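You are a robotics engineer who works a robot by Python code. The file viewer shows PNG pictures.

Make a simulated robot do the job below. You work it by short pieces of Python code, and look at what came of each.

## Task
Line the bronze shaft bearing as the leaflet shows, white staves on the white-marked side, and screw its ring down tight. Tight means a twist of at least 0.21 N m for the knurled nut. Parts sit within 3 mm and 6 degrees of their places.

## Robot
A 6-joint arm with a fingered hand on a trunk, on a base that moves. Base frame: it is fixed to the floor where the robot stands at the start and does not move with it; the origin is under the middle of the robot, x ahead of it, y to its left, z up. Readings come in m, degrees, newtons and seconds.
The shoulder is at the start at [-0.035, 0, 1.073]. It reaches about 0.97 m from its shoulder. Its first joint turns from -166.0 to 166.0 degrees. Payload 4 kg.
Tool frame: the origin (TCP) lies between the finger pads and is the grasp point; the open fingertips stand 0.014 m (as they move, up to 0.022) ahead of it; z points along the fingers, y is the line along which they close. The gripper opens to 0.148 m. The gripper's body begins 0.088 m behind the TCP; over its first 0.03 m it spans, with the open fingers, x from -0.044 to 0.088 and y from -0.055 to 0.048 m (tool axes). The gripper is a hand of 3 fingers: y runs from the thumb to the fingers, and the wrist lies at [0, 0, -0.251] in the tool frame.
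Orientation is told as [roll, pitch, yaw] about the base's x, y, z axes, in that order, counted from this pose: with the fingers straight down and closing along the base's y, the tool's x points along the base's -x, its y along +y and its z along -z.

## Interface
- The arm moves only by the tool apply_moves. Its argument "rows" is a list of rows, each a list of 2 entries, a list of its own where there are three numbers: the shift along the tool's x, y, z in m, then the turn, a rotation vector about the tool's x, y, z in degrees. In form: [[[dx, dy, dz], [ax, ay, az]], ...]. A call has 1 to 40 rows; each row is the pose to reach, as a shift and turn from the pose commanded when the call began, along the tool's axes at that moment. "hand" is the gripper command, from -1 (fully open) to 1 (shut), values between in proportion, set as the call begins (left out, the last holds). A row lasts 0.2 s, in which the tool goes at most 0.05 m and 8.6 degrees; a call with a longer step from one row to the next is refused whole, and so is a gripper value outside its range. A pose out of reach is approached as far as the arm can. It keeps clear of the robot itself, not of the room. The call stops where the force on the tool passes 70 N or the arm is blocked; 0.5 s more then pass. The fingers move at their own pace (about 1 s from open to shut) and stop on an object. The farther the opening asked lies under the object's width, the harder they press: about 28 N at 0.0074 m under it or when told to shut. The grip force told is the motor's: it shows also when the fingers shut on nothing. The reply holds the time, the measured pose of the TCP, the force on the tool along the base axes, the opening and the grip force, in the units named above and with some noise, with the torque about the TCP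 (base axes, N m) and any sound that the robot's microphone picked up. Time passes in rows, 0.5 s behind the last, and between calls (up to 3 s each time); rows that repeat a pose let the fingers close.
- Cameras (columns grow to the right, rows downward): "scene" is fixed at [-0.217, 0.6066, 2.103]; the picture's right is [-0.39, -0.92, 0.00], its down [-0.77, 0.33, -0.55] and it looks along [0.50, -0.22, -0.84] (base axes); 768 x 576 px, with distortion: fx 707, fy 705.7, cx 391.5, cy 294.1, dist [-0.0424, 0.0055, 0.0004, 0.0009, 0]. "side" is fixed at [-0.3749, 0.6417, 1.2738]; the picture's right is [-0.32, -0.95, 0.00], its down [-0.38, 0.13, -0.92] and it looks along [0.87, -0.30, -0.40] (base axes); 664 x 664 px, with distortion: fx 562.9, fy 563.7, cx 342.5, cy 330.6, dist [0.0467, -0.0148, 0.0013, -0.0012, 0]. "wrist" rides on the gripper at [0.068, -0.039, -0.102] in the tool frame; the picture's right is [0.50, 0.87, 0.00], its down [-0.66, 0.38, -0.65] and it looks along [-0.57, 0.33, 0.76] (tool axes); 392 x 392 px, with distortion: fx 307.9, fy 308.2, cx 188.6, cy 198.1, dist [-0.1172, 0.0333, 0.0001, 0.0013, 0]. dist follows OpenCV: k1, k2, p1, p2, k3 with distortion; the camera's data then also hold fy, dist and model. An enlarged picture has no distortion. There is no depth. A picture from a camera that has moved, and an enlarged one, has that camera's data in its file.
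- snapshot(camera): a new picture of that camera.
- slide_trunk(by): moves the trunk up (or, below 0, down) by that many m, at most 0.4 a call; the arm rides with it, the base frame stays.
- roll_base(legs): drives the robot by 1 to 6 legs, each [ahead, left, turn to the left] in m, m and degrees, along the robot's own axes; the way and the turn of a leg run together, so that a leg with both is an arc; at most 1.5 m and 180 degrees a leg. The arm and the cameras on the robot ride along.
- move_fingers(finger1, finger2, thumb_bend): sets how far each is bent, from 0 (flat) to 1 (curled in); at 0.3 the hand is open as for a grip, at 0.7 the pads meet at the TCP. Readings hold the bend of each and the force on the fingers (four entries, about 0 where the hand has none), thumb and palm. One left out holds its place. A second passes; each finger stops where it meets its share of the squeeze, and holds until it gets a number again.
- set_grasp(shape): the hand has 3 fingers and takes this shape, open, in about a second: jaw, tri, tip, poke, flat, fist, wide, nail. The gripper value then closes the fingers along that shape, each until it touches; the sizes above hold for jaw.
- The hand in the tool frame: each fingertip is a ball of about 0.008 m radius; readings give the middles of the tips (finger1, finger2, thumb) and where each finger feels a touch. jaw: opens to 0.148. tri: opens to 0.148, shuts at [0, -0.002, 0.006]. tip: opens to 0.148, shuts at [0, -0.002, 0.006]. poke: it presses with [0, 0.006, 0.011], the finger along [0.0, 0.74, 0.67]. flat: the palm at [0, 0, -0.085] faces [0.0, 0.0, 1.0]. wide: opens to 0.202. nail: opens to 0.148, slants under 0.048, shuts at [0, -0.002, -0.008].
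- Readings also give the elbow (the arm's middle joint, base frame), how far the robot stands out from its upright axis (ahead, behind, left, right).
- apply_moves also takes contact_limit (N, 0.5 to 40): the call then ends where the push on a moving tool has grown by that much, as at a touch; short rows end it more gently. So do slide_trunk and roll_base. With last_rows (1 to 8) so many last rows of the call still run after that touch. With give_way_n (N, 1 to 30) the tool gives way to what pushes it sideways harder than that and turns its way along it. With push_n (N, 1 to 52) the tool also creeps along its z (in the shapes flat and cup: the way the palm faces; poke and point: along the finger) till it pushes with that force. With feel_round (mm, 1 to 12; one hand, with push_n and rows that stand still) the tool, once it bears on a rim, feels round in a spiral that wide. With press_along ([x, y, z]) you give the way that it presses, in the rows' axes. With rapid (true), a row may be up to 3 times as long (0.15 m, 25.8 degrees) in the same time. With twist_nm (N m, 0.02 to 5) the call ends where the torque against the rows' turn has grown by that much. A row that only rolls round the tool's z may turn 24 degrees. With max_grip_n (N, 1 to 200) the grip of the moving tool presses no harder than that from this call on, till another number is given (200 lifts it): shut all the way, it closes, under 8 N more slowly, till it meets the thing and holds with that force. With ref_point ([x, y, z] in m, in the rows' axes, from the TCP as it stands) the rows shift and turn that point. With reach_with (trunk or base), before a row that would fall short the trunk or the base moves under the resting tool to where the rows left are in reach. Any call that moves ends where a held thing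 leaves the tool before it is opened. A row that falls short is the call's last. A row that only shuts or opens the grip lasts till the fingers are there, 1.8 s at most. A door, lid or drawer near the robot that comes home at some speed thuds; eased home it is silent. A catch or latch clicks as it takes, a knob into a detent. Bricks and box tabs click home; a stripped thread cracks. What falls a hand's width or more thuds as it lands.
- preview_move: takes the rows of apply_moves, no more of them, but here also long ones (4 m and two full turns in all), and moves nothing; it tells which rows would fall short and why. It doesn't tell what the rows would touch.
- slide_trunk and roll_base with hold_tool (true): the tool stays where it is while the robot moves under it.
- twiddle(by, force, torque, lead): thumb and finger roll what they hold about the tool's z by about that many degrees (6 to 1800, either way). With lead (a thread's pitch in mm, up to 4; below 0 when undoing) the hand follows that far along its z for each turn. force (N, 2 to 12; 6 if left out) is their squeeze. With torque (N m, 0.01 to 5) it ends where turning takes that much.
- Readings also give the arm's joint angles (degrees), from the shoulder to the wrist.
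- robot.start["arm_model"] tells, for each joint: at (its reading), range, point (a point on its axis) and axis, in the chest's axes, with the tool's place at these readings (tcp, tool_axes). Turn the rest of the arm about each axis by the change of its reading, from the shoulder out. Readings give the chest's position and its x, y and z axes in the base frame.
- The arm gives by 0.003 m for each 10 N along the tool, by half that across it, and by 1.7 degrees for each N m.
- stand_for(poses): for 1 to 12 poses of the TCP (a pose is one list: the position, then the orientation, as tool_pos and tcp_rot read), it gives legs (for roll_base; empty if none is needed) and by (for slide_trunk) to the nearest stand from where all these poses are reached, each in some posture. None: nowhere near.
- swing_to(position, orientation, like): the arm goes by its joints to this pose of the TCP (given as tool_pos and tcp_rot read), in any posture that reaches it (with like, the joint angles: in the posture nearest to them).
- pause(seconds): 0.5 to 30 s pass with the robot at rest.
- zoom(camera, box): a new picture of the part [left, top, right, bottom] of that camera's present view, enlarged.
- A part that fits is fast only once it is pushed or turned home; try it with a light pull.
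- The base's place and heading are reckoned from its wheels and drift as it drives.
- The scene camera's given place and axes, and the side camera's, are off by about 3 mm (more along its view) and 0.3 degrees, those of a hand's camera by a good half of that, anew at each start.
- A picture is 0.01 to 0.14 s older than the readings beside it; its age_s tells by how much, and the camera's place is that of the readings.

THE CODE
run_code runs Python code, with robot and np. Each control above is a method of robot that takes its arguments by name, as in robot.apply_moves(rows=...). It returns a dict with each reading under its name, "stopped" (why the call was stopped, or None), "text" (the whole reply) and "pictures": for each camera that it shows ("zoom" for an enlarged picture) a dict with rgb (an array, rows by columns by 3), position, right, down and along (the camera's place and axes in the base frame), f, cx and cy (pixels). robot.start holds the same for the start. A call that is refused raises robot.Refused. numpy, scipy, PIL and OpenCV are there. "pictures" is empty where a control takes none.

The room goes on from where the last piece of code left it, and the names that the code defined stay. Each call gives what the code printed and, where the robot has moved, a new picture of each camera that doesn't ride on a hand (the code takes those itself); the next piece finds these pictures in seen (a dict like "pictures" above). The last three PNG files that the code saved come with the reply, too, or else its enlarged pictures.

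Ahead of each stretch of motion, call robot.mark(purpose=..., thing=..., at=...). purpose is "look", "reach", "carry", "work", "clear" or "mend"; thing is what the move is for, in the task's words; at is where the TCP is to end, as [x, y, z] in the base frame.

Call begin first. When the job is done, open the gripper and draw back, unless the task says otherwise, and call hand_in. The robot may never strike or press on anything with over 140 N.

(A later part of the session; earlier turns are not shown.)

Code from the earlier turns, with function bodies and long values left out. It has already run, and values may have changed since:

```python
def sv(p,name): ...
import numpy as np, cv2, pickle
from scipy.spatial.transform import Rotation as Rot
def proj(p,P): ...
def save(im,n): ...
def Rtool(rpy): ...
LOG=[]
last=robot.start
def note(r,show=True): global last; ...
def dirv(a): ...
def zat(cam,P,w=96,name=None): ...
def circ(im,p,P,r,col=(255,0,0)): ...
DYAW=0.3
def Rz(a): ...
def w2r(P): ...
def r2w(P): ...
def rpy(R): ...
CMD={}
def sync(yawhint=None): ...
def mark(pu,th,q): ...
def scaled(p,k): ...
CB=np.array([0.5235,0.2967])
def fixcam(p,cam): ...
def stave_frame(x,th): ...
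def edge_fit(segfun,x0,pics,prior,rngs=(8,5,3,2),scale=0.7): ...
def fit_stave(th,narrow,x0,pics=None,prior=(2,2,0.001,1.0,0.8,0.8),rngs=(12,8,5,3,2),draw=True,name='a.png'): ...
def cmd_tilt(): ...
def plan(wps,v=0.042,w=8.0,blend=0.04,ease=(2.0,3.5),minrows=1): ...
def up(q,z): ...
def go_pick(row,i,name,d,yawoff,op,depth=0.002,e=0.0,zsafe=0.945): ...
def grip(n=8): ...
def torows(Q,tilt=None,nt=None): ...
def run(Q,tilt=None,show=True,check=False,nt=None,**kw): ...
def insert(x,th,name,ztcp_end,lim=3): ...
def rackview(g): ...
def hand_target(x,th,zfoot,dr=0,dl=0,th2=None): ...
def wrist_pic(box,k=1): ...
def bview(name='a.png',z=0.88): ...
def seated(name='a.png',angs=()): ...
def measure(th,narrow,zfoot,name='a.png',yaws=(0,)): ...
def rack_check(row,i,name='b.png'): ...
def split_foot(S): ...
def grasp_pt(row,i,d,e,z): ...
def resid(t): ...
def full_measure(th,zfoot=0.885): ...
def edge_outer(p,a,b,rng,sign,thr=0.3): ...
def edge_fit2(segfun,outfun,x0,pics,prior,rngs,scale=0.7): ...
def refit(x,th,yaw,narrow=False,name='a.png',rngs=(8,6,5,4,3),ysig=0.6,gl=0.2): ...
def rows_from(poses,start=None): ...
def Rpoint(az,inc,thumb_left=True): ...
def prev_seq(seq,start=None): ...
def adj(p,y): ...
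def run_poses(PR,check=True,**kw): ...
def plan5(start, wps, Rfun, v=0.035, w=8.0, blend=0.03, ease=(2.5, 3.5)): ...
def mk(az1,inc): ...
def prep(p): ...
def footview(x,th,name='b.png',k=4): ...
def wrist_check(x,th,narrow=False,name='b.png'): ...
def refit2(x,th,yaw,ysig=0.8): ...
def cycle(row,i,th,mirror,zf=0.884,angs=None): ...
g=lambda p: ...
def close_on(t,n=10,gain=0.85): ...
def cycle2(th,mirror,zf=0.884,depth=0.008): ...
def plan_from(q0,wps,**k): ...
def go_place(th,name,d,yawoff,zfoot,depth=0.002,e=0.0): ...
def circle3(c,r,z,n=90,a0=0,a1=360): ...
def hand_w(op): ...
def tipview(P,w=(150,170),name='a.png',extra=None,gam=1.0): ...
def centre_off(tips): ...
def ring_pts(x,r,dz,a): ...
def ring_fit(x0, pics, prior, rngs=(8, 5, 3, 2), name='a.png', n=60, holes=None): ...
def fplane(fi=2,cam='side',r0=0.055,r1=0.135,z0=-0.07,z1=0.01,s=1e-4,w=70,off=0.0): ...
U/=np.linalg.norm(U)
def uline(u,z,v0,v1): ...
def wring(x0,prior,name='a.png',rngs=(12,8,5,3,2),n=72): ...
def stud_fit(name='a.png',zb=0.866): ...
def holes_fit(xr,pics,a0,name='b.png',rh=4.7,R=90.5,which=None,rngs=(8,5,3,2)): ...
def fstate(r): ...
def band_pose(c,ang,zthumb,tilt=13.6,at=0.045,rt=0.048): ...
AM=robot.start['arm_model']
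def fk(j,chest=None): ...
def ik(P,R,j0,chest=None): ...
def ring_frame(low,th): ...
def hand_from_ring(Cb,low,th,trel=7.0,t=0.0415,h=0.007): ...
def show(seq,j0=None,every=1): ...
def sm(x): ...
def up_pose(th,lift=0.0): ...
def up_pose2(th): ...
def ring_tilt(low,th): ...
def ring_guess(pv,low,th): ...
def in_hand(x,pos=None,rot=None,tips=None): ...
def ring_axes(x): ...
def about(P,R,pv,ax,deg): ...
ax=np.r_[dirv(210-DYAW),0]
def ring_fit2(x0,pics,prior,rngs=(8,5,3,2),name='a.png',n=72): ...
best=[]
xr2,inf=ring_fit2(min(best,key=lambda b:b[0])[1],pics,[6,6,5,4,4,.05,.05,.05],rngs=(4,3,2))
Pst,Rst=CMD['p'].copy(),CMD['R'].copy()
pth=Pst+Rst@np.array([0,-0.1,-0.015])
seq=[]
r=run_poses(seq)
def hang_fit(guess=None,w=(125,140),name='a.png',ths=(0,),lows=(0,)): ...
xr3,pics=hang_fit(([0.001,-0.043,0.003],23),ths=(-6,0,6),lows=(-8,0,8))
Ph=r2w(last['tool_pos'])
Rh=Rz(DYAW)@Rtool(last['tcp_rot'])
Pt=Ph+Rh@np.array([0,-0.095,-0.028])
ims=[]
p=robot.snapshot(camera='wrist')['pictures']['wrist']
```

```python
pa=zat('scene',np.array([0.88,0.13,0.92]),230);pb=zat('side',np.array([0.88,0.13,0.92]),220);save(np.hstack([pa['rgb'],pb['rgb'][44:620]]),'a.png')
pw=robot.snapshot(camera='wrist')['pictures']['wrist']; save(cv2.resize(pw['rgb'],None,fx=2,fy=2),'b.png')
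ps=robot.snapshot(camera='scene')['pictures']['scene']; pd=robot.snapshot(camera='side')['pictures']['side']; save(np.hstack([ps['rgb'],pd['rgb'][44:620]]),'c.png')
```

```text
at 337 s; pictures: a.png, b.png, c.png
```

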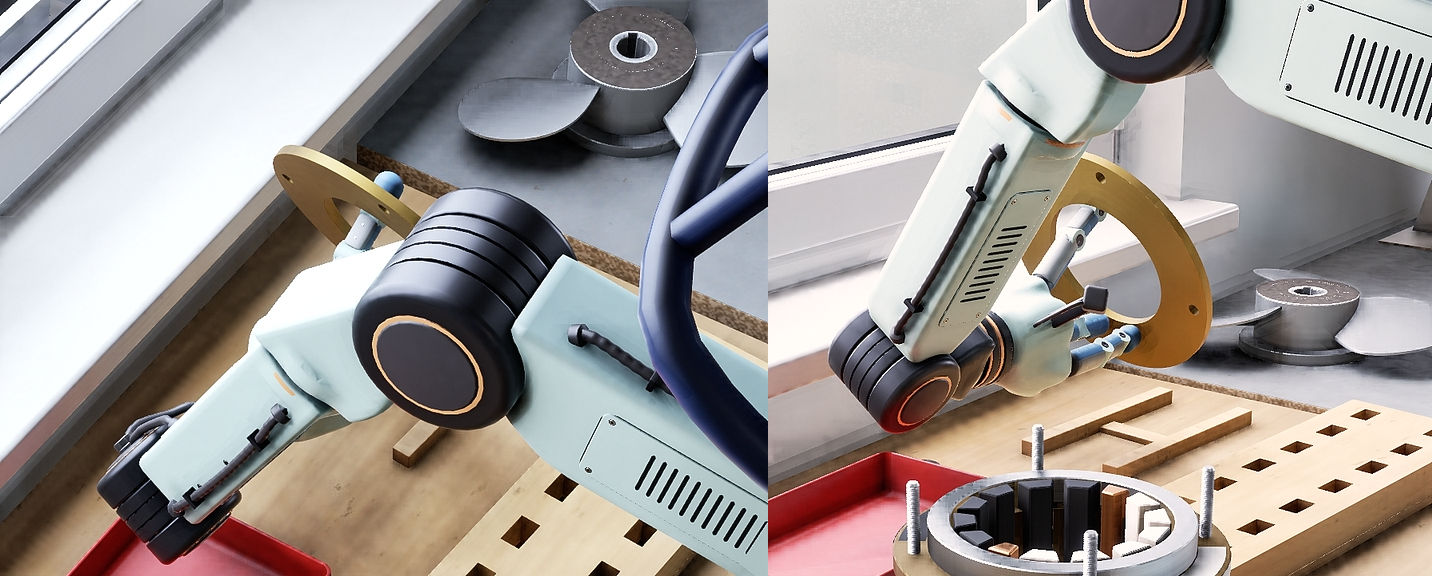

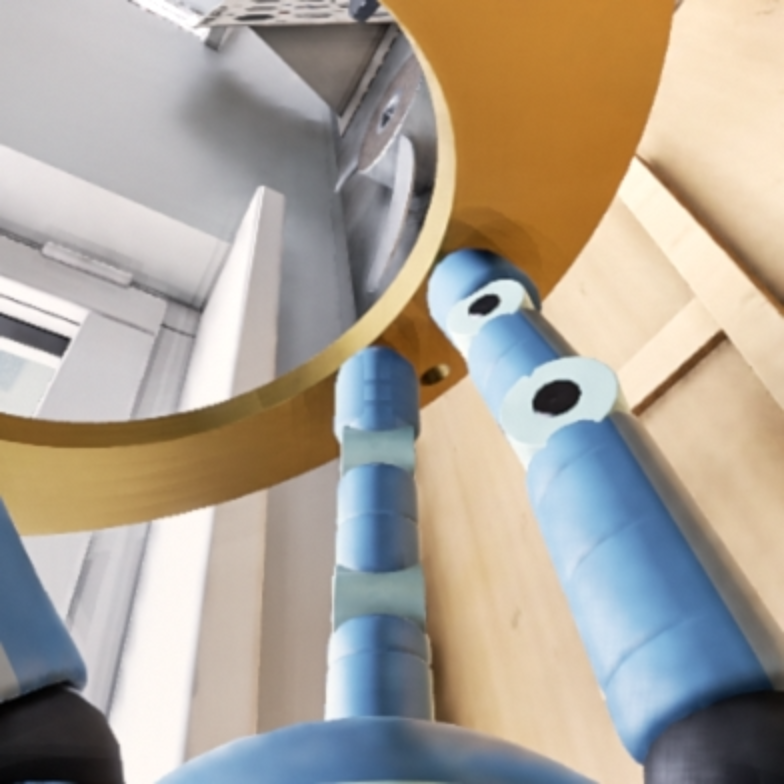

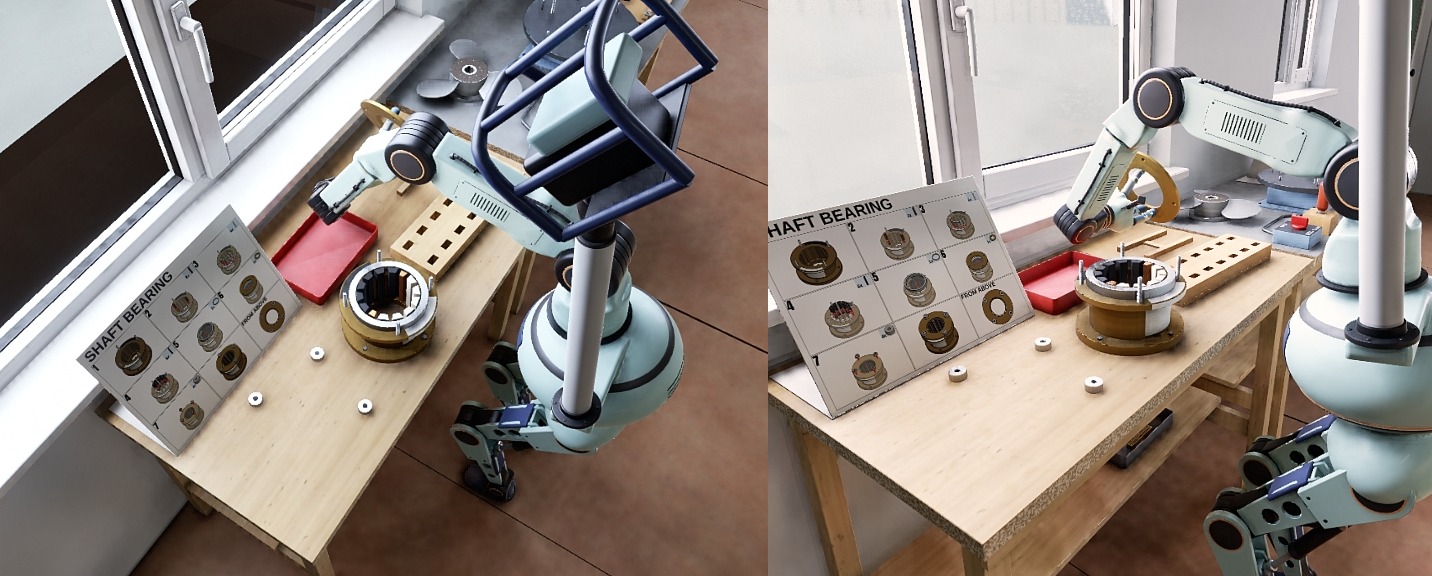

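```python
for i,r in enumerate(LOG):
    if r['time_s']>262:
        T=np.array(r['fingertips'])
        print(i,r['time_s'],r['shape'],'p',r['tool_pos'],'rot',r['tcp_rot'],'Fz',r['wrist_force'][2],'b',r['bend'],'f',r['finger forces'],'a',np.round(np.linalg.norm(T[:,:2],axis=1)*1e3,1),'z',np.round(T[:,2]*1e3,1),'touch',None if 'touch' not in r else [None if t is None or len(t)<3 else (round(float(np.hypot(t[0],t[1])*1e3),1),round(t[2]*1e3,1)) for t in r['touch']],r['stopped'])
```

```text
91, 0.7764] rot [0.1, 0.0, -26.2] Fz -0.2 b [0.16, 0.16, 0.11] f [0.1, 0.1, 0.1, 0.1, 0.0, 0.0] a [98.9 99.6 98.2] z [-4.9 -5.5 -5.1] touch None None
91 272.2 wide p [0.305, 0.5506, 0.774] rot [0.2, -0.1, -26.2] Fz 2.0 b [0.2, 0.28, 0.18] f [2.7, 4.9, 0.0, 0.1, 4.3, 0.0] a [93.8 84.7 89. ] z [-2.4  5.   1.8] touch [(87.3, -3.7), (76.5, -4.0), (82.5, -3.2)] None
92 273.9 wide p [0.298, 0.5524, 0.7732] rot [0.1, 0.0, -26.1] Fz 0.2 b [0.17, 0.17, 0.12] f [0.0, 0.0, 0.0, 0.0, 0.0, 0.0] a [97.5 97.7 97.3] z [-4.2 -4.9 -3.8] touch None None
93 275.5 wide p [0.2991, 0.5534, 0.7743] rot [0.0, 0.0, -26.2] Fz 2.8 b [0.25, 0.27, 0.22] f [27.0, 27.2, 0.0, 0.0, 28.1, 0.0] a [87.6 86.5 87.3] z [2.  3.2 2.6] touch [(83.6, -4.1), (81.3, -4.6), (81.8, -4.0)] None
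94 276.8 wide p [0.2979, 0.5546, 0.7939] rot [0.1, 0.0, -26.1] Fz -3.5 b [0.25, 0.27, 0.21] f [27.1, 26.3, 0.0, 0.0, 28.8, 0.0] a [88.4 86.5 87.8] z [1.9 3.2 1.8] touch [(83.0, -3.8), (80.7, -4.2), (82.4, -3.4)] None
95 280.3 wide p [0.526, 0.2898, 0.9248] rot [0.1, 0.0, -26.2] Fz -3.9 b [0.25, 0.27, 0.2] f [25.5, 25.0, 0.0, 0.0, 29.1, 0.0] a [88.6 85.3 87.8] z [2.  3.  1.8] touch [(83.7, -2.9), (80.4, -3.2), (83.2, -3.1)] None
96 282.9 wide p [0.5254, 0.2902, 0.8746] rot [0.0, 0.0, -26.1] Fz 1.1 b [0.25, 0.27, 0.19] f [25.8, 24.1, 0.1, 0.0, 30.8, 0.0] a [89.  85.3 87.8] z [1.9 3.  1.8] touch [(83.5, -2.5), (79.8, -3.1), (82.9, -3.1)] None
97 284.2 fingers p [0.527, 0.2916, 0.8737] rot [0.1, 0.0, -26.1] Fz 0.0 b [0.0, 0.0, 0.0] f [0.1, 0.0, 0.0, 0.1, 0.1, 0.0] a [112.1 112.5 111. ] z [-13.7 -14.2 -13.9] touch None None
98 288.4 fingers p [0.9732, 0.0834, 0.786] rot [0.1, 0.1, -40.0] Fz 0.5 b [0.0, 0.0, 0.01] f [0.1, 0.0, 0.0, 0.1, 0.0, 0.0] a [113.6 112.5 112. ] z [-14.  -14.2 -14.5] touch None None
99 291.1 fingers p [0.9695, 0.0831, 0.7657] rot [0.3, -0.3, -39.9] Fz 6.4 b [0.0, 0.0, 0.0] f [1.8, 3.9, 0.1, 0.1, 1.8, 0.0] a [113.8 114.8 112.3] z [-15.6 -15.5 -14.6] touch [(103.2, -17.9), (106.2, -15.4), (103.6, -17.8)] None
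100 293.0 fingers p [0.9695, 0.0831, 0.7629] rot [0.9, -0.2, -40.3] Fz 7.4 b [0.0, 0.0, 0.0] f [6.2, 7.9, 0.0, 0.1, 8.8, 0.0] a [114.  114.6 109.7] z [-14.8 -16.1 -14.5] touch [(103.5, -17.6), (105.7, -17.5), (102.6, -20.3)] stopped in row 5: the force on the tool changed by as much as was asked; the commanded pose now lies on the row's line, as far along as the tool got
101 293.6 wide p [0.9693, 0.0828, 0.7633] rot [0.8, -0.2, -40.4] Fz 7.2 b [0.0, 0.0, 0.0] f [6.9, 8.3, 0.1, 0.1, 11.4, 0.0] a [113.5 114.4 109.7] z [-13.9 -14.3 -14.5] touch [(103.5, -17.3), (106.3, -16.4), (102.4, -19.1)] None
102 294.6 wide p [0.9696, 0.0826, 0.7633] rot [0.8, -0.3, -40.4] Fz 7.7 b [0.0, 0.0, 0.0] f [7.1, 9.3, 0.0, 0.0, 11.9, 0.1] a [113.5 114.4 109.7] z [-13.9 -14.3 -14.5] touch [(103.7, -18.1), (105.9, -17.1), (101.6, -19.4)] None
103 296.7 wide p [0.9696, 0.0848, 0.7724] rot [0.0, -0.3, -40.0] Fz 1.6 b [0.05, 0.03, 0.0] f [2.3, 2.4, 0.1, 0.0, 3.0, 0.1] a [110.1 112.4 108. ] z [-10.4 -13.9 -13.4] touch [(103.1, -9.0), (106.2, -7.9), (101.7, -9.3)] None
104 298.1 wide p [0.9691, 0.0832, 0.814] rot [-0.1, -0.2, -40.0] Fz 1.0 b [0.04, 0.07, 0.0] f [0.0, 0.0, 0.0, 0.0, 0.0, 0.1] a [111.2 106.  109. ] z [-11.7  -8.  -13.7] touch None None
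105 299.0 flat p [0.9692, 0.0832, 0.8136] rot [-0.1, -0.2, -40.0] Fz 0.5 b [0.57, 0.57, 0.78] f [0.1, 0.0, 0.0, 0.0, 0.1, 0.0] a [24.3 21.3 28. ] z [16.5 16.1 -5.5] touch None None
106 300.3 fingers p [0.9692, 0.0832, 0.8136] rot [-0.1, -0.2, -40.0] Fz -0.6 b [0.61, 0.51, 0.79] f [0.0, 0.0, 0.0, 0.1, 0.1, 0.0] a [16.8 33.5 32.7] z [ 14.   17.3 -10.6] touch None None
107 300.8 fingers p [0.9692, 0.0832, 0.8136] rot [-0.1, -0.2, -40.0] Fz -0.5 b [0.61, 0.47, 0.79] f [0.0, 0.1, 0.0, 0.0, 0.0, 0.0] a [16.8 44.4 32.7] z [ 14.   17.3 -10.6] touch None None
108 302.1 fingers p [0.9692, 0.0832, 0.8136] rot [-0.1, -0.2, -40.0] Fz 0.3 b [0.5, 0.36, 0.31] f [0.0, 0.0, 0.0, 0.1, 0.0, 0.0] a [44.5 67.2  8.7] z [ 9.9 12.6  8.6] touch None None
109 303.6 fingers p [0.9692, 0.0832, 0.8136] rot [-0.1, -0.2, -40.0] Fz 0.4 b [0.47, 0.4, 0.5] f [0.1, 0.0, 0.1, 0.0, 0.0, 0.0] a [50.7 63.6 45.5] z [6.  8.  5.6] touch None None
110 304.5 jaw p [0.9692, 0.0832, 0.8136] rot [-0.1, -0.2, -40.0] Fz 0.3 b [0.3, 0.3, 0.31] f [0.1, 0.0, 0.1, 0.0, 0.0, 0.0] a [82.2 82.2 80.6] z [5.7 6.  7.6] touch None None
111 307.4 jaw p [0.9251, 0.1635, 0.8149] rot [13.3, 0.0, 29.5] Fz -0.1 b [0.5, 0.5, 0.5] f [0.0, 0.0, 0.1, 0.1, 0.0, 0.0] a [43.6 44.9 44.6] z [5.  6.  6.7] touch None None
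112 310.2 jaw p [0.9258, 0.1606, 0.7847] rot [13.2, 0.0, 29.5] Fz 0.7 b [0.5, 0.5, 0.5] f [0.1, 0.1, 0.0, 0.0, 0.6, 0.1] a [45.  44.9 44.6] z [4.6 6.  6.7] touch [None, None, (47.8, 14.1)] stopped in row 10: the force on the tool changed by as much as was asked; the commanded pose now lies on the row's line, as far along as the tool got
113 312.3 jaw p [0.9252, 0.1613, 0.7851] rot [14.1, -0.2, 29.7] Fz 0.8 b [0.7, 0.7, 0.53] f [23.2, 21.6, 0.0, 0.0, 34.9, 0.0] a [16.2 15.9 39.1] z [-0.1 -1.1  6.1] touch [(12.3, 5.7), (11.8, 6.3), (37.3, 2.4)] None
114 314.0 jaw p [0.9268, 0.1615, 0.805] rot [13.5, 0.1, 29.8] Fz -9.0 b [0.69, 0.69, 0.5] f [16.5, 16.1, 0.0, 0.0, 33.2, 0.0] a [14.1 13.8 43.7] z [2.2 2.  6.1] touch [(11.0, 10.4), (9.0, 9.6), (40.2, 7.3)] None
115 315.4 jaw p [0.9267, 0.1611, 0.7913] rot [12.4, 0.1, 29.8] Fz -2.1 b [0.67, 0.67, 0.51] f [18.9, 15.9, 0.1, 0.0, 35.3, 0.0] a [15.4 16.2 43.4] z [3.2 3.1 5.5] touch [(12.4, 12.1), (13.7, 11.7), (39.4, 5.8)] None
116 319.2 jaw p [0.956, 0.1068, 0.8172] rot [4.8, 0.0, 29.5] Fz 0.4 b [0.46, 0.46, 0.46] f [0.1, 0.0, 0.1, 0.0, 0.0, 0.0] a [50.8 51.9 51.6] z [6.1 6.4 5.8] touch None None
117 320.1 flat p [0.9561, 0.107, 0.8172] rot [4.8, 0.0, 29.5] Fz 0.6 b [0.58, 0.58, 0.74] f [0.0, 0.0, 0.0, 0.0, 0.0, 0.0] a [22.5 23.5 30.2] z [15.1 15.9 -7.6] touch None None
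118 320.6 flat p [0.9561, 0.107, 0.8172] rot [4.8, 0.0, 29.5] Fz 0.3 b [0.6, 0.61, 0.77] f [0.1, 0.0, 0.1, 0.0, 0.0, 0.0] a [18.9 17.  33.4] z [ 14.2  15.  -10.8] touch None None
119 321.9 fingers p [0.9561, 0.107, 0.8172] rot [4.8, 0.0, 29.5] Fz 0.4 b [0.6, 0.61, 0.84] f [0.0, 0.0, 0.0, 0.0, 0.0, 0.0] a [18.9 17.   0.8] z [14.2 15.   4.4] touch None None
120 324.4 fingers p [0.9561, 0.107, 0.8172] rot [4.8, 0.0, 29.5] Fz -0.1 b [0.6, 0.61, 0.38] f [0.1, 0.0, 0.0, 0.1, 0.1, 0.0] a [18.9 17.  73.3] z [14.2 15.   6. ] touch None None
121 326.9 fingers p [0.9574, 0.1048, 0.7835] rot [5.6, -0.2, 29.6] Fz 1.7 b [0.6, 0.61, 0.38] f [0.4, 1.6, 0.1, 0.0, 0.0, 0.1] a [16.6 16.7 73.3] z [15.  14.4  6. ] touch [(21.1, 23.9), (21.5, 22.7), None] None
122 328.2 fingers p [0.9556, 0.105, 0.7822] rot [5.9, -0.1, 29.6] Fz 2.3 b [0.61, 0.61, 0.32] f [3.3, 3.7, 0.0, 0.0, 7.3, 0.1] a [15.1 16.5 86.2] z [14.7 13.6  4.3] touch [(23.3, 8.8), (25.1, 11.1), (92.4, -0.6)] None
123 329.5 fingers p [0.955, 0.1067, 0.7812] rot [7.0, -0.1, 29.7] Fz 1.0 b [0.64, 0.64, 0.32] f [7.8, 5.0, 0.1, 0.0, 15.8, 0.1] a [11.7 13.3 92.4] z [12.7 12.7  0.7] touch [(19.9, 7.9), (25.2, 1.1), (97.6, -3.9)] None
124 330.8 fingers p [0.9571, 0.1042, 0.7882] rot [7.1, -0.1, 29.6] Fz -11.5 b [0.64, 0.64, 0.32] f [6.8, 4.1, 0.0, 0.0, 15.5, 0.0] a [11.9 13.2 94.3] z [13.2 13.1  0.3] touch [(19.1, 7.7), (22.2, 7.6), (99.5, -3.9)] None
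125 333.6 fingers p [0.9105, 0.0973, 0.8256] rot [-37.8, 0.0, 29.6] Fz -10.3 b [0.66, 0.62, 0.32] f [5.6, 1.5, 0.0, 0.0, 17.7, 0.1] a [ 8.7 16.1 92. ] z [12.7 13.7 -0.5] touch [(16.8, 11.6), (23.4, 14.1), (100.4, -3.7)] None
126 335.5 fingers p [0.8928, 0.1282, 0.8388] rot [-70.8, -0.1, 29.6] Fz -15.7 b [0.6, 0.61, 0.31] f [0.0, 0.8, 0.0, 0.0, 16.3, 0.1] a [18.7 18.1 99. ] z [15.9 14.5 -3.6] touch [None, (21.4, 22.8), (99.7, -15.9)] stopped in row 8: the held thing left the tool; the commanded pose is now the measured one
127 337.4 fingers p [0.9054, 0.105, 0.8856] rot [-86.2, 0.2, 29.6] Fz -14.8 b [0.6, 0.6, 0.19] f [1.3, 1.4, 0.0, 0.0, 14.8, 0.0] a [ 18.7  18.2 105.8] z [15.9 15.  -7.4] touch [(22.4, 24.4), (22.4, 23.7), (99.0, -28.1)] None
at 337 s; pictures: none, as the robot has not moved
```

```python
Ph=r2w(CMD['p']);Rh=Rz(DYAW)@CMD['R']
pc=Ph+Rh@np.array([0,-0.04,-0.05])
ps_=fixcam(zat('side',pc,110),'side'); pc_=fixcam(zat('scene',Ph+Rh@np.array([0,-0.08,-0.04]),110),'scene')
save(scaled(ps_,1.5)['rgb'],'a.png'); save(pc_['rgb'],'b.png')
pw_=wrist_pic([0,0,392,392],2); save(pw_['rgb'],'c.png')
print(ps_['rgb'].shape, Rh.T@(np.array(ps_['position'])-Ph), Rh.T@(np.array(pc_['position'])-Ph))
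print(last['fingertips'])
```

```text
(664, 664, 3) [ 0.8434 -0.3224 -1.1146] [ 0.7225 -1.1564 -1.055 ]
[[0.0124, 0.014, 0.0159], [-0.0161, 0.0085, 0.015], [0.0002, -0.1058, -0.0074]]
at 337 s; pictures: a.png, b.png, c.png
```

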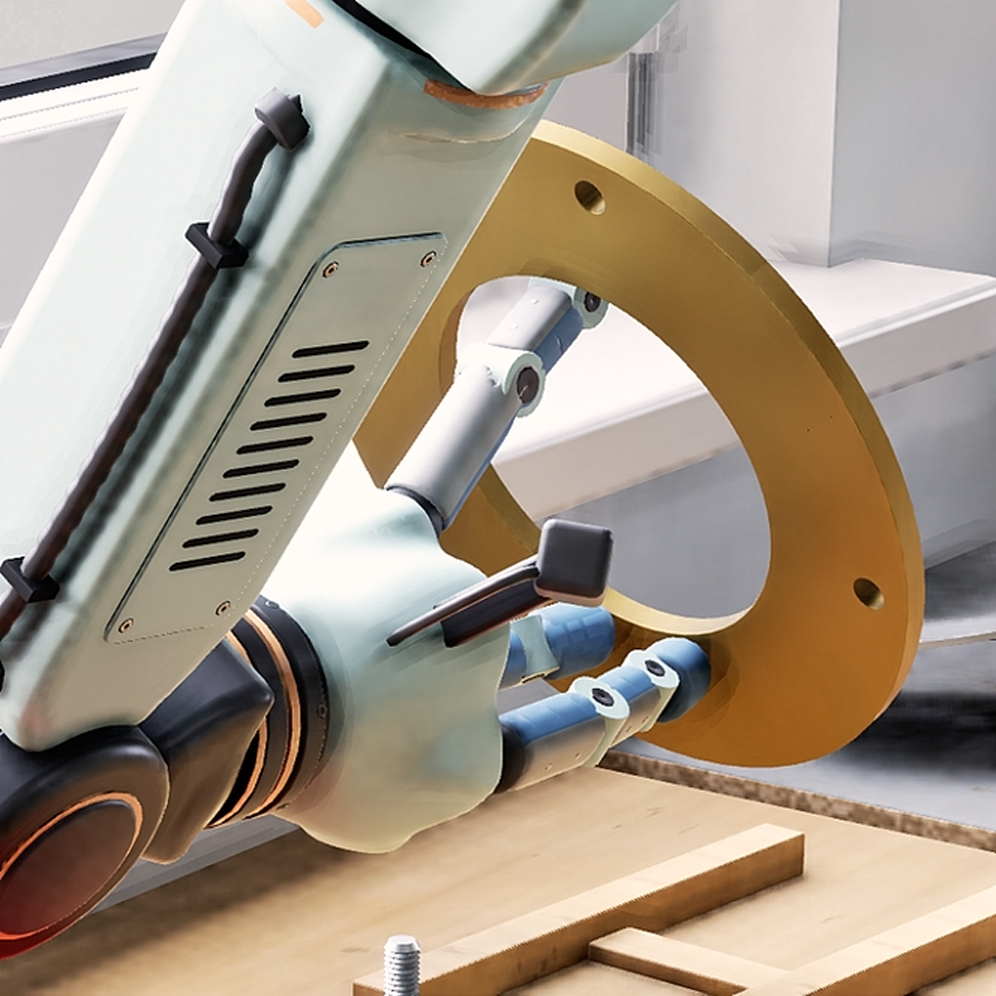

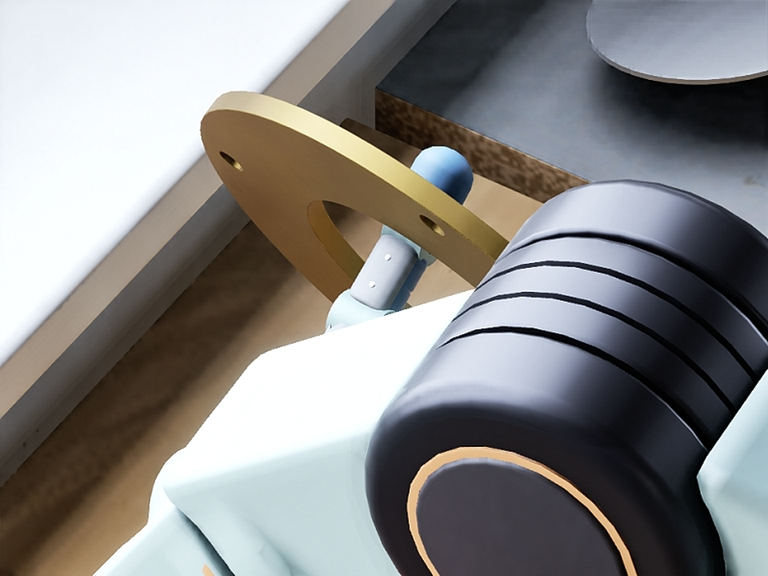

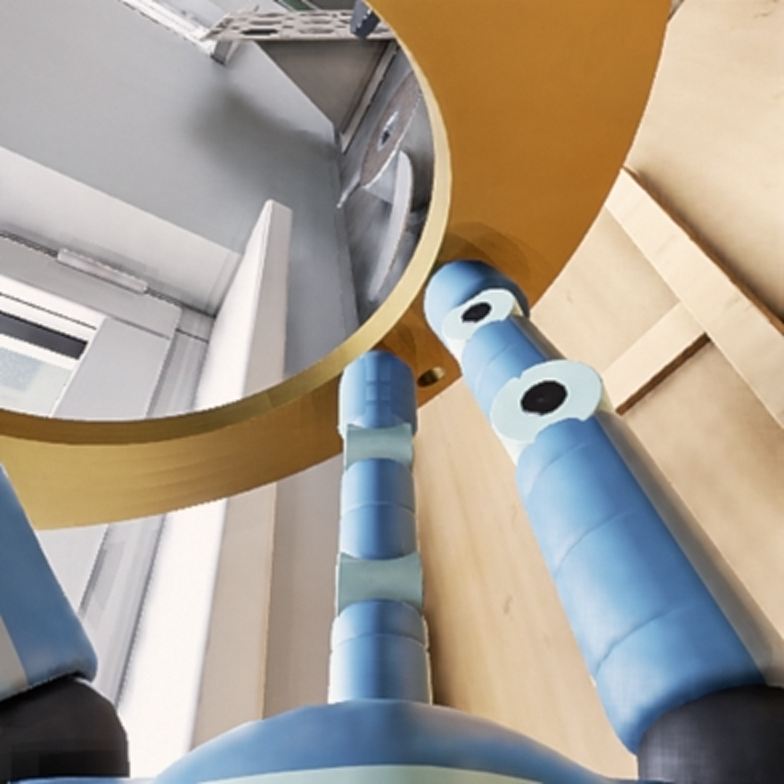

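```python
s15=scaled(ps_,1.5)
def ray(p,uv):
    d=np.array(p['along'])+np.array(p['right'])*(uv[0]-p['cx'])/p['f']+np.array(p['down'])*(uv[1]-p['cy'])/p['f']
    return Rh.T@(np.array(p['position'])-Ph),Rh.T@d/np.linalg.norm(d)
def onplane(p,uv,n,c):
    o,d=ray(p,uv); return o+d*(c-o@n)/(d@n)
for nm,uv in (('PIP',(528,384)),('DIP',(592,300))):
    print('thumb',nm,[np.round(onplane(s15,uv,np.array([1.,0,0]),c)*1e3,1) for c in (0.009,0.011)])
def tri2(a,b):
    (o1,d1),(o2,d2)=a,b; t=np.linalg.lstsq(np.c_[d1,-d2],o2-o1,rcond=None)[0]; return (o1+d1*t[0]+o2+d2*t[1])/2,np.linalg.norm(o1+d1*t[0]-o2-d2*t[1])
e1=np.array([np.cos(np.radians(30)),np.sin(np.radians(30)),0]); n1=np.array([np.sin(np.radians(30)),-np.cos(np.radians(30)),0])
for nm,us,uw in (('PIP',(603,697),(543,398)),('DIP',(654,666),(477,313))):
    X,e=tri2(ray(s15,us),ray(pw_,uw)); print('f1',nm,np.round(X*1e3,1),round(e*1e3,1),'r',X@e1*1e3,'side',X@n1*1e3)
    for c in (0.007,0.009,0.011):
        X=onplane(pw_,uw,n1,c); print('   wrist plane',c,'r %.1f z %.1f'%(X@e1*1e3,X[2]*1e3))
rows=sorted({(r['bend'][2],round(-r['fingertips'][2][1]*1e3),round(r['fingertips'][2][2]*1e3),r['shape']) for r in LOG if max(r['finger forces'])<0.4})
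print(rows)
```

```text
thumb PIP [array([  9. , -72.5, -52.3]), array([ 11. , -73.1, -54.8])]
thumb DIP [array([  9. , -92. , -26.8]), array([ 11. , -92.5, -29.4])]
f1 PIP [ 32.5   9.3 -40.2] 2.0 r 32.786344234899104 side 8.135250656513962
   wrist plane 0.007 r 33.1 z -37.7
   wrist plane 0.009 r 33.3 z -39.8
   wrist plane 0.011 r 33.5 z -42.0
f1 DIP [ 27.5   5.9 -12.2] 1.4 r 26.781473135733844 side 8.604744154339153
   wrist plane 0.007 r 26.4 z -8.5
   wrist plane 0.009 r 26.8 z -11.5
   wrist plane 0.011 r 27.2 z -14.6
[(0.0, 109, -14, 'wide'), (0.0, 110, -13, 'wide'), (0.0, 111, -14, 'fingers'), (0.01, 112, -14, 'fingers'), (0.11, 98, -5, 'wide'), (0.12, 97, -4, 'wide'), (0.3, 82, 6, 'jaw'), (0.31, 9, 9, 'fingers'), (0.31, 81, 8, 'jaw'), (0.33, 76, 6, 'jaw'), (0.33, 77, 6, 'jaw'), (0.34, 77, 6, 'fingers'), (0.38, 73, 6, 'fingers'), (0.46, 52, 6, 'jaw'), (0.5, 45, 7, 'jaw'), (0.5, 46, 6, 'fingers'), (0.57, 31, 5, 'jaw'), (0.57, 31, 6, 'jaw'), (0.58, 28, 4, 'jaw'), (0.58, 28, 6, 'jaw'), (0.59, 28, 6, 'jaw'), (0.61, 24, 6, 'jaw'), (0.61, 25, 6, 'jaw'), (0.61, 27, 6, 'jaw'), (0.62, 21, 4, 'jaw'), (0.62, 23, 6, 'jaw'), (0.62, 24, 6, 'jaw'), (0.69, 4, 2, 'jaw'), (0.69, 10, 6, 'jaw'), (0.74, -30, -8, 'flat'), (0.77, -33, -11, 'flat'), (0.78, -28, -6, 'flat'), (0.79, -33, -11, 'fingers'), (0.84, 1, 4, 'fingers')]
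at 337 s; pictures: none, as the robot has not moved
```

```python
print([ (np.round(AM['range'][i]),) for i in range(7)])
mark('work','bronze ring',CMD['p'])
r=note(robot.move_fingers(thumb_bend=0.3)); fstate(r); print(r.get('touch'))
def hview(name='a.png',w=(150,140)):
    Ph=r2w(CMD['p']);Rh=Rz(DYAW)@CMD['R']; c=Ph+Rh@np.array([0,-0.01,-0.045])
    pa=zat('scene',c,w[0]);pb=zat('side',c,w[1]); pw=robot.snapshot(camera='wrist')['pictures']['wrist']
    save(np.hstack([pa['rgb'],pb['rgb'][44:620],cv2.resize(pw['rgb'],(576,576))]),name)
hview()
```

```text
[(array([-164.,  164.]),), (array([-84., 118.]),), (array([0., 0.]),), (array([  2., 147.]),), (array([-164.,  164.]),), (array([-115.,  115.]),), (array([-172.,  172.]),)]
t 338.7 stop: None pos [0.9045, 0.1061, 0.884] rot [-86.5, 0.1, 29.6] F [-1.4, 1.3, -14.6] T [-0.18, -0.13, 0.0] open 0.0672 grip 8.1
   > mean force: [-0.12, 0.11, -15.31]
   > touch: [-, -, [0.0004, -0.07, -0.0095]]
a [18.7 19.3 66.3] z [15.9 15.3 11. ] bend [0.6, 0.6, 0.33] forces [0.0, 0.0, 0.0, 0.0, 15.1, 0.0] [[0.0124, 0.014, 0.0159], [-0.0172, 0.0087, 0.0153], [-0.0003, -0.0663, 0.011]]
[None, None, [0.0004, -0.07, -0.0095]]
at 339 s; pictures: scene, side
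```

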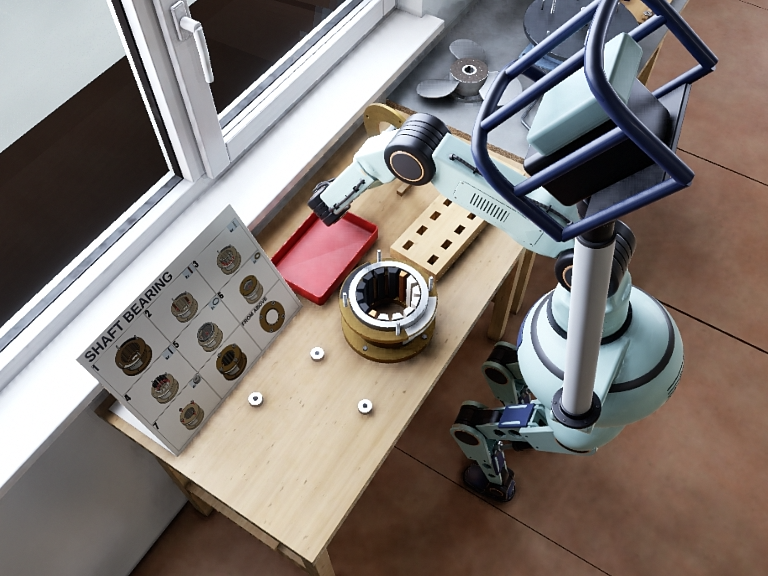

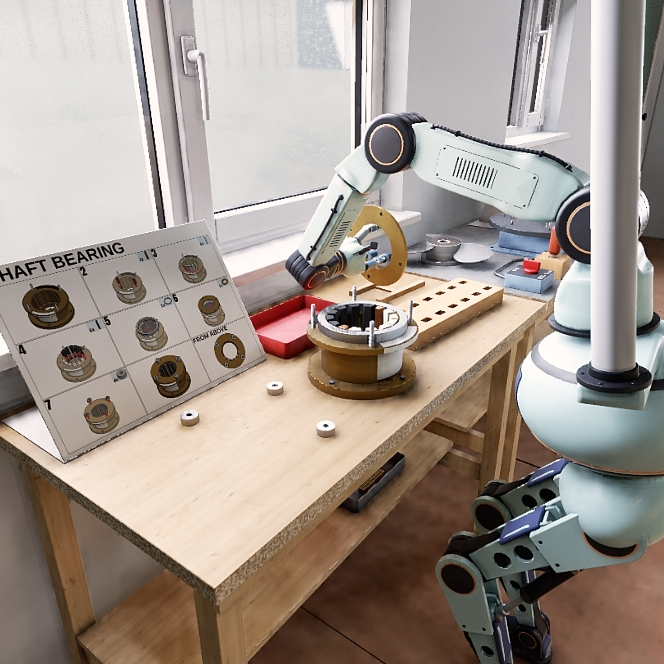

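```python
hview('a.png')
x,pics=hang_fit(([0,-0.013,-0.014],3.5),name='b.png',ths=(-8,0,8),lows=(-10,0,10))
```

```text
ring [895.3 125.3 897.  -82.9 -30.9] (238, 0.24)
tip centres below top face mm [29.1 23.8 24.8] radius [27.6 30.8 53.9] centre in tool [  0.8 -11.8 -12.5] rel tilt [-9.4  1.9] theta 88.4 low 110.5
at 342 s; pictures: b.png
```

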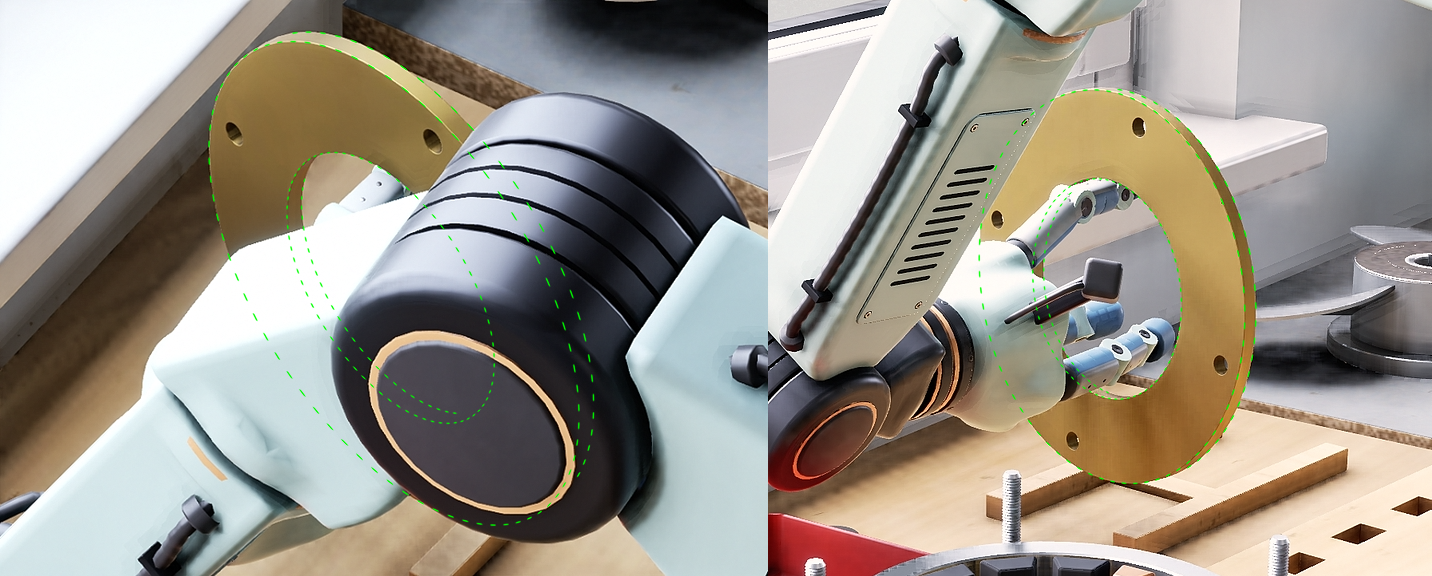

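```python
y=holes_fit(x,pics,20.0,name='b.png',which=[[0,1,2,3],[0,1,2,3]]) if False else None
# hole directions relative to the ring's "up" direction
e,n=ring_axes(x); s_=np.cross(n,e)
def hole_ang(p,uv):
    d=np.array(p['along'])+np.array(p['right'])*(uv[0]-p['cx'])/p['f']+np.array(p['down'])*(uv[1]-p['cy'])/p['f']; o=np.array(p['position']); C=x[:3]/1e3
    X=o+d*((C-o)@n)/(d@n)-C; return round(np.degrees(np.arctan2(X@s_,X@e)),1),round(np.linalg.norm(X)*1e3,1)
print([hole_ang(pics[0],uv) for uv in ((234,134),(432,140))],[hole_ang(pics[1],(u-768,v+44)) for u,v in ((1139,127),(1220,364),(1073,441))])
LOW=124.4; XA=np.r_[dirv(LOW+180),0]; YA=np.cross([0,0,1.],XA); C3=np.r_[CB,0]
def Rhand(pitch,low=LOW): return Rtool([pitch,0,low-90])
def hand_for_B(B,pitch,Bt,low=LOW):
    R=Rhand(pitch,low); return w2r(B-R@np.array(Bt)),Rz(-DYAW)@R
def B_from_low(xl,zl,th):
    e,n=ring_frame(LOW,th); return C3+XA*xl+np.array([0,0,zl])+0.161*e
def B_from_stud(d,th):
    e,n=ring_frame(LOW,th); return C3+XA*(-0.066)+np.array([0,0,0.907])+(0.0578+d)*e
Bt=np.array([0,-0.0696,-0.0067])
for pitch in (-76,-79,-82):
    seq=[hand_for_B(B_from_low(-0.086,0.925,90),pitch,Bt),hand_for_B(B_from_low(-0.076,0.875,90),pitch,Bt),hand_for_B(B_from_low(-0.076,0.875,74),pitch,Bt),hand_for_B(B_from_stud(0.068,58),pitch,Bt)]+[hand_for_B(B_from_stud(0.062,th),-th-19,Bt) for th in (45,30,15,0)]
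    print('pitch',pitch); show(seq,j0=[45,50,0,90,-80,105,-30])
# leaflet top corners
pS=fixcam(robot.snapshot(camera='scene')['pictures']['scene'],'scene') if False else None
```

```text
[(np.float64(77.1), np.float64(90.3)), (np.float64(-12.9), np.float64(91.2))] [(np.float64(-13.0), np.float64(91.0)), (np.float64(-102.6), np.float64(90.2)), (np.float64(167.4), np.float64(90.4))]
pitch -76
0 [0.473 0.369 1.016] j [-52.  46.  79. -42. 120. -25.] err 0.0 wrist [0.337 0.57  1.077] u 0.600 elb [0.36 0.28 1.27]
1 [0.479 0.361 0.966] j [-50.  50.  81. -41. 115. -21.] err 0.0 wrist [0.342 0.562 1.027] u 0.600 elb [0.36 0.3  1.25]
2 [0.504 0.324 0.96 ] j [-48.  46.  90. -42. 109. -19.] err 0.0 wrist [0.367 0.525 1.021] u 0.600 elb [0.38 0.28 1.27]
3 [0.522 0.297 0.944] j [-45.  45.  96. -43. 105. -17.] err 0.0 wrist [0.385 0.499 1.005] u 0.600 elb [0.39 0.28 1.27]
4 [0.524 0.294 0.926] j [-44.  39. 100. -41.  94. -17.] err 0.0 wrist [0.398 0.481 1.036] u 0.600 elb [0.4  0.26 1.3 ]
5 [0.526 0.292 0.909] j [-42.  32. 107. -38.  79. -19.] err 0.0 wrist [0.419 0.448 1.074] u 0.599 elb [0.41 0.22 1.34]
6 [0.525 0.293 0.893] j [-38.  25. 113. -34.  64. -24.] err 0.0 wrist [0.446 0.409 1.101] u 0.599 elb [0.42 0.19 1.37]
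7 [0.522 0.297 0.878] j [-33.  20. 120. -28.  48. -31.] err 0.0 wrist [0.476 0.365 1.114] u 0.599 elb [0.43 0.15 1.38]
pitch -79
0 [0.475 0.366 1.016] j [-51.  47.  79. -43. 121. -24.] err 0.0 wrist [0.337 0.57  1.064] u 0.600 elb [0.36 0.29 1.27]
1 [0.481 0.358 0.966] j [-50.  51.  81. -42. 117. -21.] err 0.0 wrist [0.343 0.561 1.014] u 0.600 elb [0.36 0.3  1.24]
2 [0.506 0.321 0.96 ] j [-48.  47.  90. -43. 111. -18.] err 0.0 wrist [0.368 0.525 1.007] u 0.600 elb [0.38 0.29 1.26]
3 [0.524 0.294 0.944] j [-45.  46.  95. -44. 107. -16.] err 0.0 wrist [0.386 0.498 0.991] u 0.600 elb [0.39 0.28 1.26]
4 [0.524 0.294 0.926] j [-44.  39. 100. -41.  94. -17.] err 0.0 wrist [0.398 0.481 1.036] u 0.600 elb [0.4  0.26 1.3 ]
5 [0.526 0.292 0.909] j [-42.  32. 107. -38.  79. -19.] err 0.0 wrist [0.419 0.448 1.074] u 0.599 elb [0.41 0.22 1.34]
6 [0.525 0.293 0.893] j [-38.  25. 113. -34.  64. -24.] err 0.0 wrist [0.446 0.409 1.101] u 0.599 elb [0.42 0.19 1.37]
7 [0.522 0.297 0.878] j [-33.  20. 120. -28.  48. -31.] err 0.0 wrist [0.476 0.365 1.114] u 0.599 elb [0.43 0.15 1.38]
pitch -82
0 [0.477 0.363 1.016] j [-51.  48.  79. -44. 123. -24.] err 0.0 wrist [0.338 0.569 1.051] u 0.600 elb [0.36 0.29 1.26]
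1 [0.483 0.355 0.966] j [-50.  52.  80. -43. 118. -21.] err 0.0 wrist [0.344 0.56  1.001] u 0.600 elb [0.36 0.3  1.23]
2 [0.508 0.318 0.959] j [-47.  49.  90. -44. 113. -18.] err 0.0 wrist [0.369 0.523 0.994] u 0.600 elb [0.38 0.29 1.25]
3 [0.526 0.291 0.943] j [-45.  48.  95. -45. 109. -16.] err 0.0 wrist [0.387 0.497 0.978] u 0.600 elb [0.39 0.29 1.26]
4 [0.524 0.294 0.926] j [-44.  39. 100. -41.  94. -17.] err 0.0 wrist [0.398 0.481 1.036] u 0.600 elb [0.4  0.26 1.3 ]
5 [0.526 0.292 0.909] j [-42.  32. 107. -38.  79. -19.] err 0.0 wrist [0.419 0.448 1.074] u 0.599 elb [0.41 0.22 1.34]
6 [0.525 0.293 0.893] j [-38.  25. 113. -34.  64. -24.] err 0.0 wrist [0.446 0.409 1.101] u 0.599 elb [0.42 0.19 1.37]
7 [0.522 0.297 0.878] j [-33.  20. 120. -28.  48. -31.] err 0.0 wrist [0.476 0.365 1.114] u 0.599 elb [0.43 0.15 1.38]
at 342 s; pictures: none, as the robot has not moved
```

```python
def rayw(p,uv):
    d=np.array(p['along'])+np.array(p['right'])*(uv[0]-p['cx'])/p['f']+np.array(p['down'])*(uv[1]-p['cy'])/p['f']; return np.array(p['position']),d/np.linalg.norm(d)
LT,e_=tri2(rayw(seen['scene'],(232,204)),rayw(seen['side'],(204,220))); print('leaflet top right',LT,e_,LT[:2]@U)
LB,e_=tri2(rayw(seen['scene'],(303,305)),rayw(seen['side'],(267,359))); print('leaflet bottom right',LB,e_,LB[:2]@U)
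for uv in ((388,245),(440,194),(482,224),(433,277)):
    o,d=rayw(seen['scene'],uv); print('rack',np.round(o+d*(0.799-o[2])/d[2],3))
B0=r2w(CMD['p'])+Rz(DYAW)@CMD['R']@Bt; B1=B_from_low(-0.086,0.92,90); p0=rpy(CMD['R'])[0]; l0=rpy(CMD['R'])[2]+DYAW+90
N=22; seq=[]; Bs=[]
for i in range(1,N+1):
    s=i/N; sz=sm(s/0.55); sx=sm((s-0.1)/0.9)
    B=B0+(B1-B0)*np.array([sx,sx,0])+np.array([0,0,(B1[2]+0.005*(1-sm((s-0.7)/0.3))-B0[2])*sz])-np.r_[U,0]*0.035*np.sin(np.pi*sx)
    seq.append(hand_for_B(B,p0+(-80-p0)*sm(s),Bt,l0+(134-l0)*sm(s))); Bs.append(B)
show(seq,every=2); print(prev_seq(seq))
Bs=np.array(Bs); print(np.round(np.c_[Bs[:,:2],Bs[:,2]-0.161,(Bs-C3)@XA,(Bs-C3)@YA],3)[::2])
```

```text
leaflet top right [0.7498 0.5402 1.0276] 0.00782793499642739 0.9238251022706221
leaflet bottom right [0.6401 0.456  0.7614] 0.001323334623227653 0.7857313935337789
rack [0.694 0.225 0.799]
rack [0.786 0.048 0.799]
rack [ 0.663 -0.003  0.799]
rack [0.571 0.168 0.799]
0 [0.904 0.105 0.889] j [ -0.  58.  80. -81.  92. -31.] err 0.0 wrist [0.78  0.322 0.904] u 0.826 elb [0.61 0.19 1.18]
2 [0.902 0.106 0.906] j [ -1.  55.  83. -81.  91. -32.] err 0.0 wrist [0.775 0.322 0.923] u 0.822 elb [0.61 0.19 1.2 ]
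4 [0.876 0.116 0.934] j [ -3.  50.  89. -80.  92. -30.] err 0.0 wrist [0.745 0.33  0.953] u 0.801 elb [0.59 0.19 1.23]
6 [0.828 0.135 0.966] j [ -8.  43.  98. -77.  93. -29.] err 0.0 wrist [0.692 0.345 0.988] u 0.766 elb [0.56 0.19 1.27]
8 [0.765 0.162 0.994] j [-16.  37. 105. -72.  96. -27.] err 0.0 wrist [0.623 0.367 1.02 ] u 0.721 elb [0.51 0.2  1.3 ]
10 [0.697 0.195 1.013] j [-25.  33. 109. -66. 100. -25.] err 0.0 wrist [0.549 0.395 1.042] u 0.676 elb [0.47 0.21 1.32]
12 [0.632 0.234 1.016] j [-34.  34. 108. -59. 103. -23.] err 0.0 wrist [0.477 0.428 1.049] u 0.636 elb [0.44 0.22 1.33]
14 [0.575 0.275 1.016] j [-42.  36. 103. -54. 107. -22.] err 0.0 wrist [0.415 0.464 1.052] u 0.605 elb [0.41 0.24 1.32]
16 [0.53  0.314 1.015] j [-48.  39.  97. -51. 111. -23.] err 0.0 wrist [0.364 0.498 1.055] u 0.582 elb [0.38 0.26 1.31]
18 [0.496 0.345 1.013] j [-52.  43.  91. -49. 114. -24.] err 0.0 wrist [0.328 0.525 1.055] u 0.567 elb [0.36 0.27 1.29]
20 [0.478 0.362 1.011] j [-54.  45.  87. -49. 116. -25.] err 0.0 wrist [0.307 0.541 1.054] u 0.559 elb [0.35 0.28 1.28]
21 [0.475 0.364 1.011] j [-54.  45.  86. -48. 116. -25.] err 0.0 wrist [0.305 0.543 1.054] u 0.558 elb [0.35 0.28 1.28]
would fall short: row 21, 22 (row 21: joint 5 at its end (1 is at the shoulder); short by 0.009 m and 0.0 degrees; the last pose is in reach with the trunk moved by 0.05 m; with reach_with the robot looks for a place from which the rows are in reach)
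[[ 0.9    0.117  0.798  0.362  0.209]
 [ 0.898  0.117  0.816  0.359  0.208]
 [ 0.872  0.127  0.844  0.337  0.192]
 [ 0.825  0.145  0.875  0.295  0.163]
 [ 0.762  0.17   0.904  0.239  0.126]
 [ 0.695  0.202  0.922  0.175  0.088]
 [ 0.631  0.24   0.925  0.107  0.056]
 [ 0.574  0.28   0.925  0.042  0.033]
 [ 0.529  0.318  0.924 -0.015  0.017]
 [ 0.496  0.348  0.922 -0.058  0.006]
 [ 0.477  0.365  0.92  -0.083  0.001]]
at 342 s; pictures: scene, side
```

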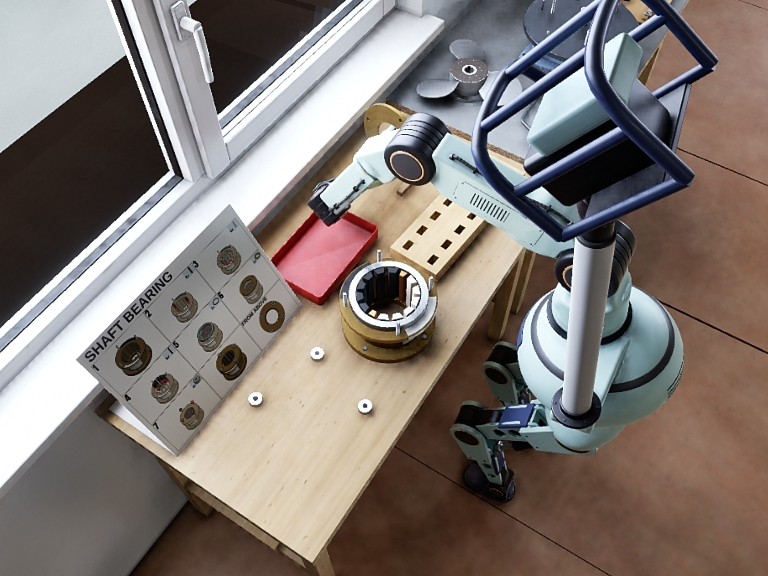

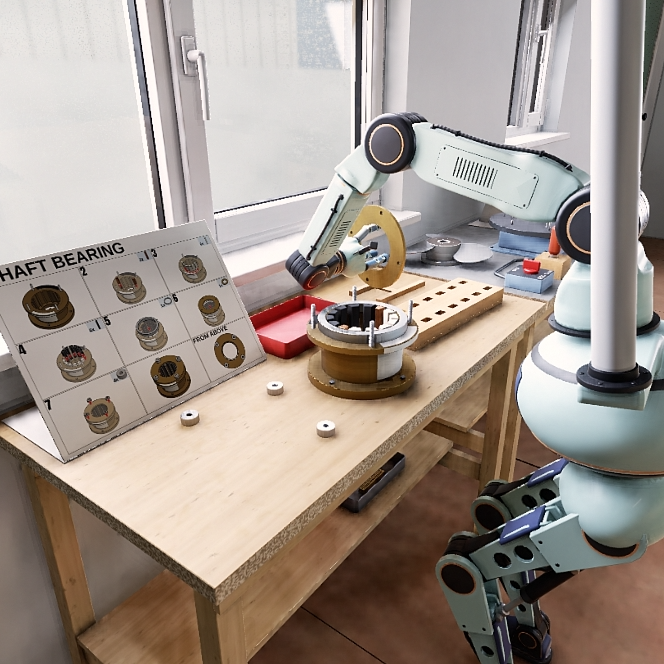

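```python
mark('carry','bronze ring',CMD['p']+np.array([0,0,0.08]))
r=note(robot.slide_trunk(by=0.08)); sync(); fstate(r); print(r.get('touch'),CMD['p'],rpy(CMD['R']),r['chest position'],r['joint angles'],r['trunk travel left (down, up)'])
x,pics=hang_fit(([0,-0.012,-0.0125],2.0),name='b.png',ths=(-6,0,6),lows=(-20,-10,0,10,20))
```

```text
t 344.0 stop: None pos [0.9045, 0.1042, 0.9639] rot [-86.8, -0.5, 29.7] F [-0.5, -1.0, -13.6] T [-0.03, -0.06, 0.03] open 0.0676 grip 7.8
   > touch: [-, -, [0.0021, -0.0709, -0.0125]]
a [18.7 19.3 68.5] z [15.9 15.3 11.3] bend [0.6, 0.6, 0.33] forces [0.0, 0.0, 0.0, 0.0, 14.3, 0.0] [[0.0124, 0.014, 0.0159], [-0.0172, 0.0087, 0.0153], [0.0005, -0.0685, 0.0113]]
[None, None, [0.0021, -0.0709, -0.0125]] [0.9045 0.1058 0.9664] [-86.5619  -0.1087  29.5766] [0.3214, -0.0413, 1.1583] [-0.3, 62.1, 0.0, 84.9, -80.9, 91.2, -27.0] [-0.305, 0.012]
ring [894.1 124.3 977.  -83.4 -31.8] (247, 0.36)
tip centres below top face mm [30.  24.9 27.2] radius [27.9 31.5 55.7] centre in tool [  1.2 -11.8 -13.8] rel tilt [-9.2  2.5] theta 89.3 low 110.8
at 344 s; pictures: scene, side, b.png
```

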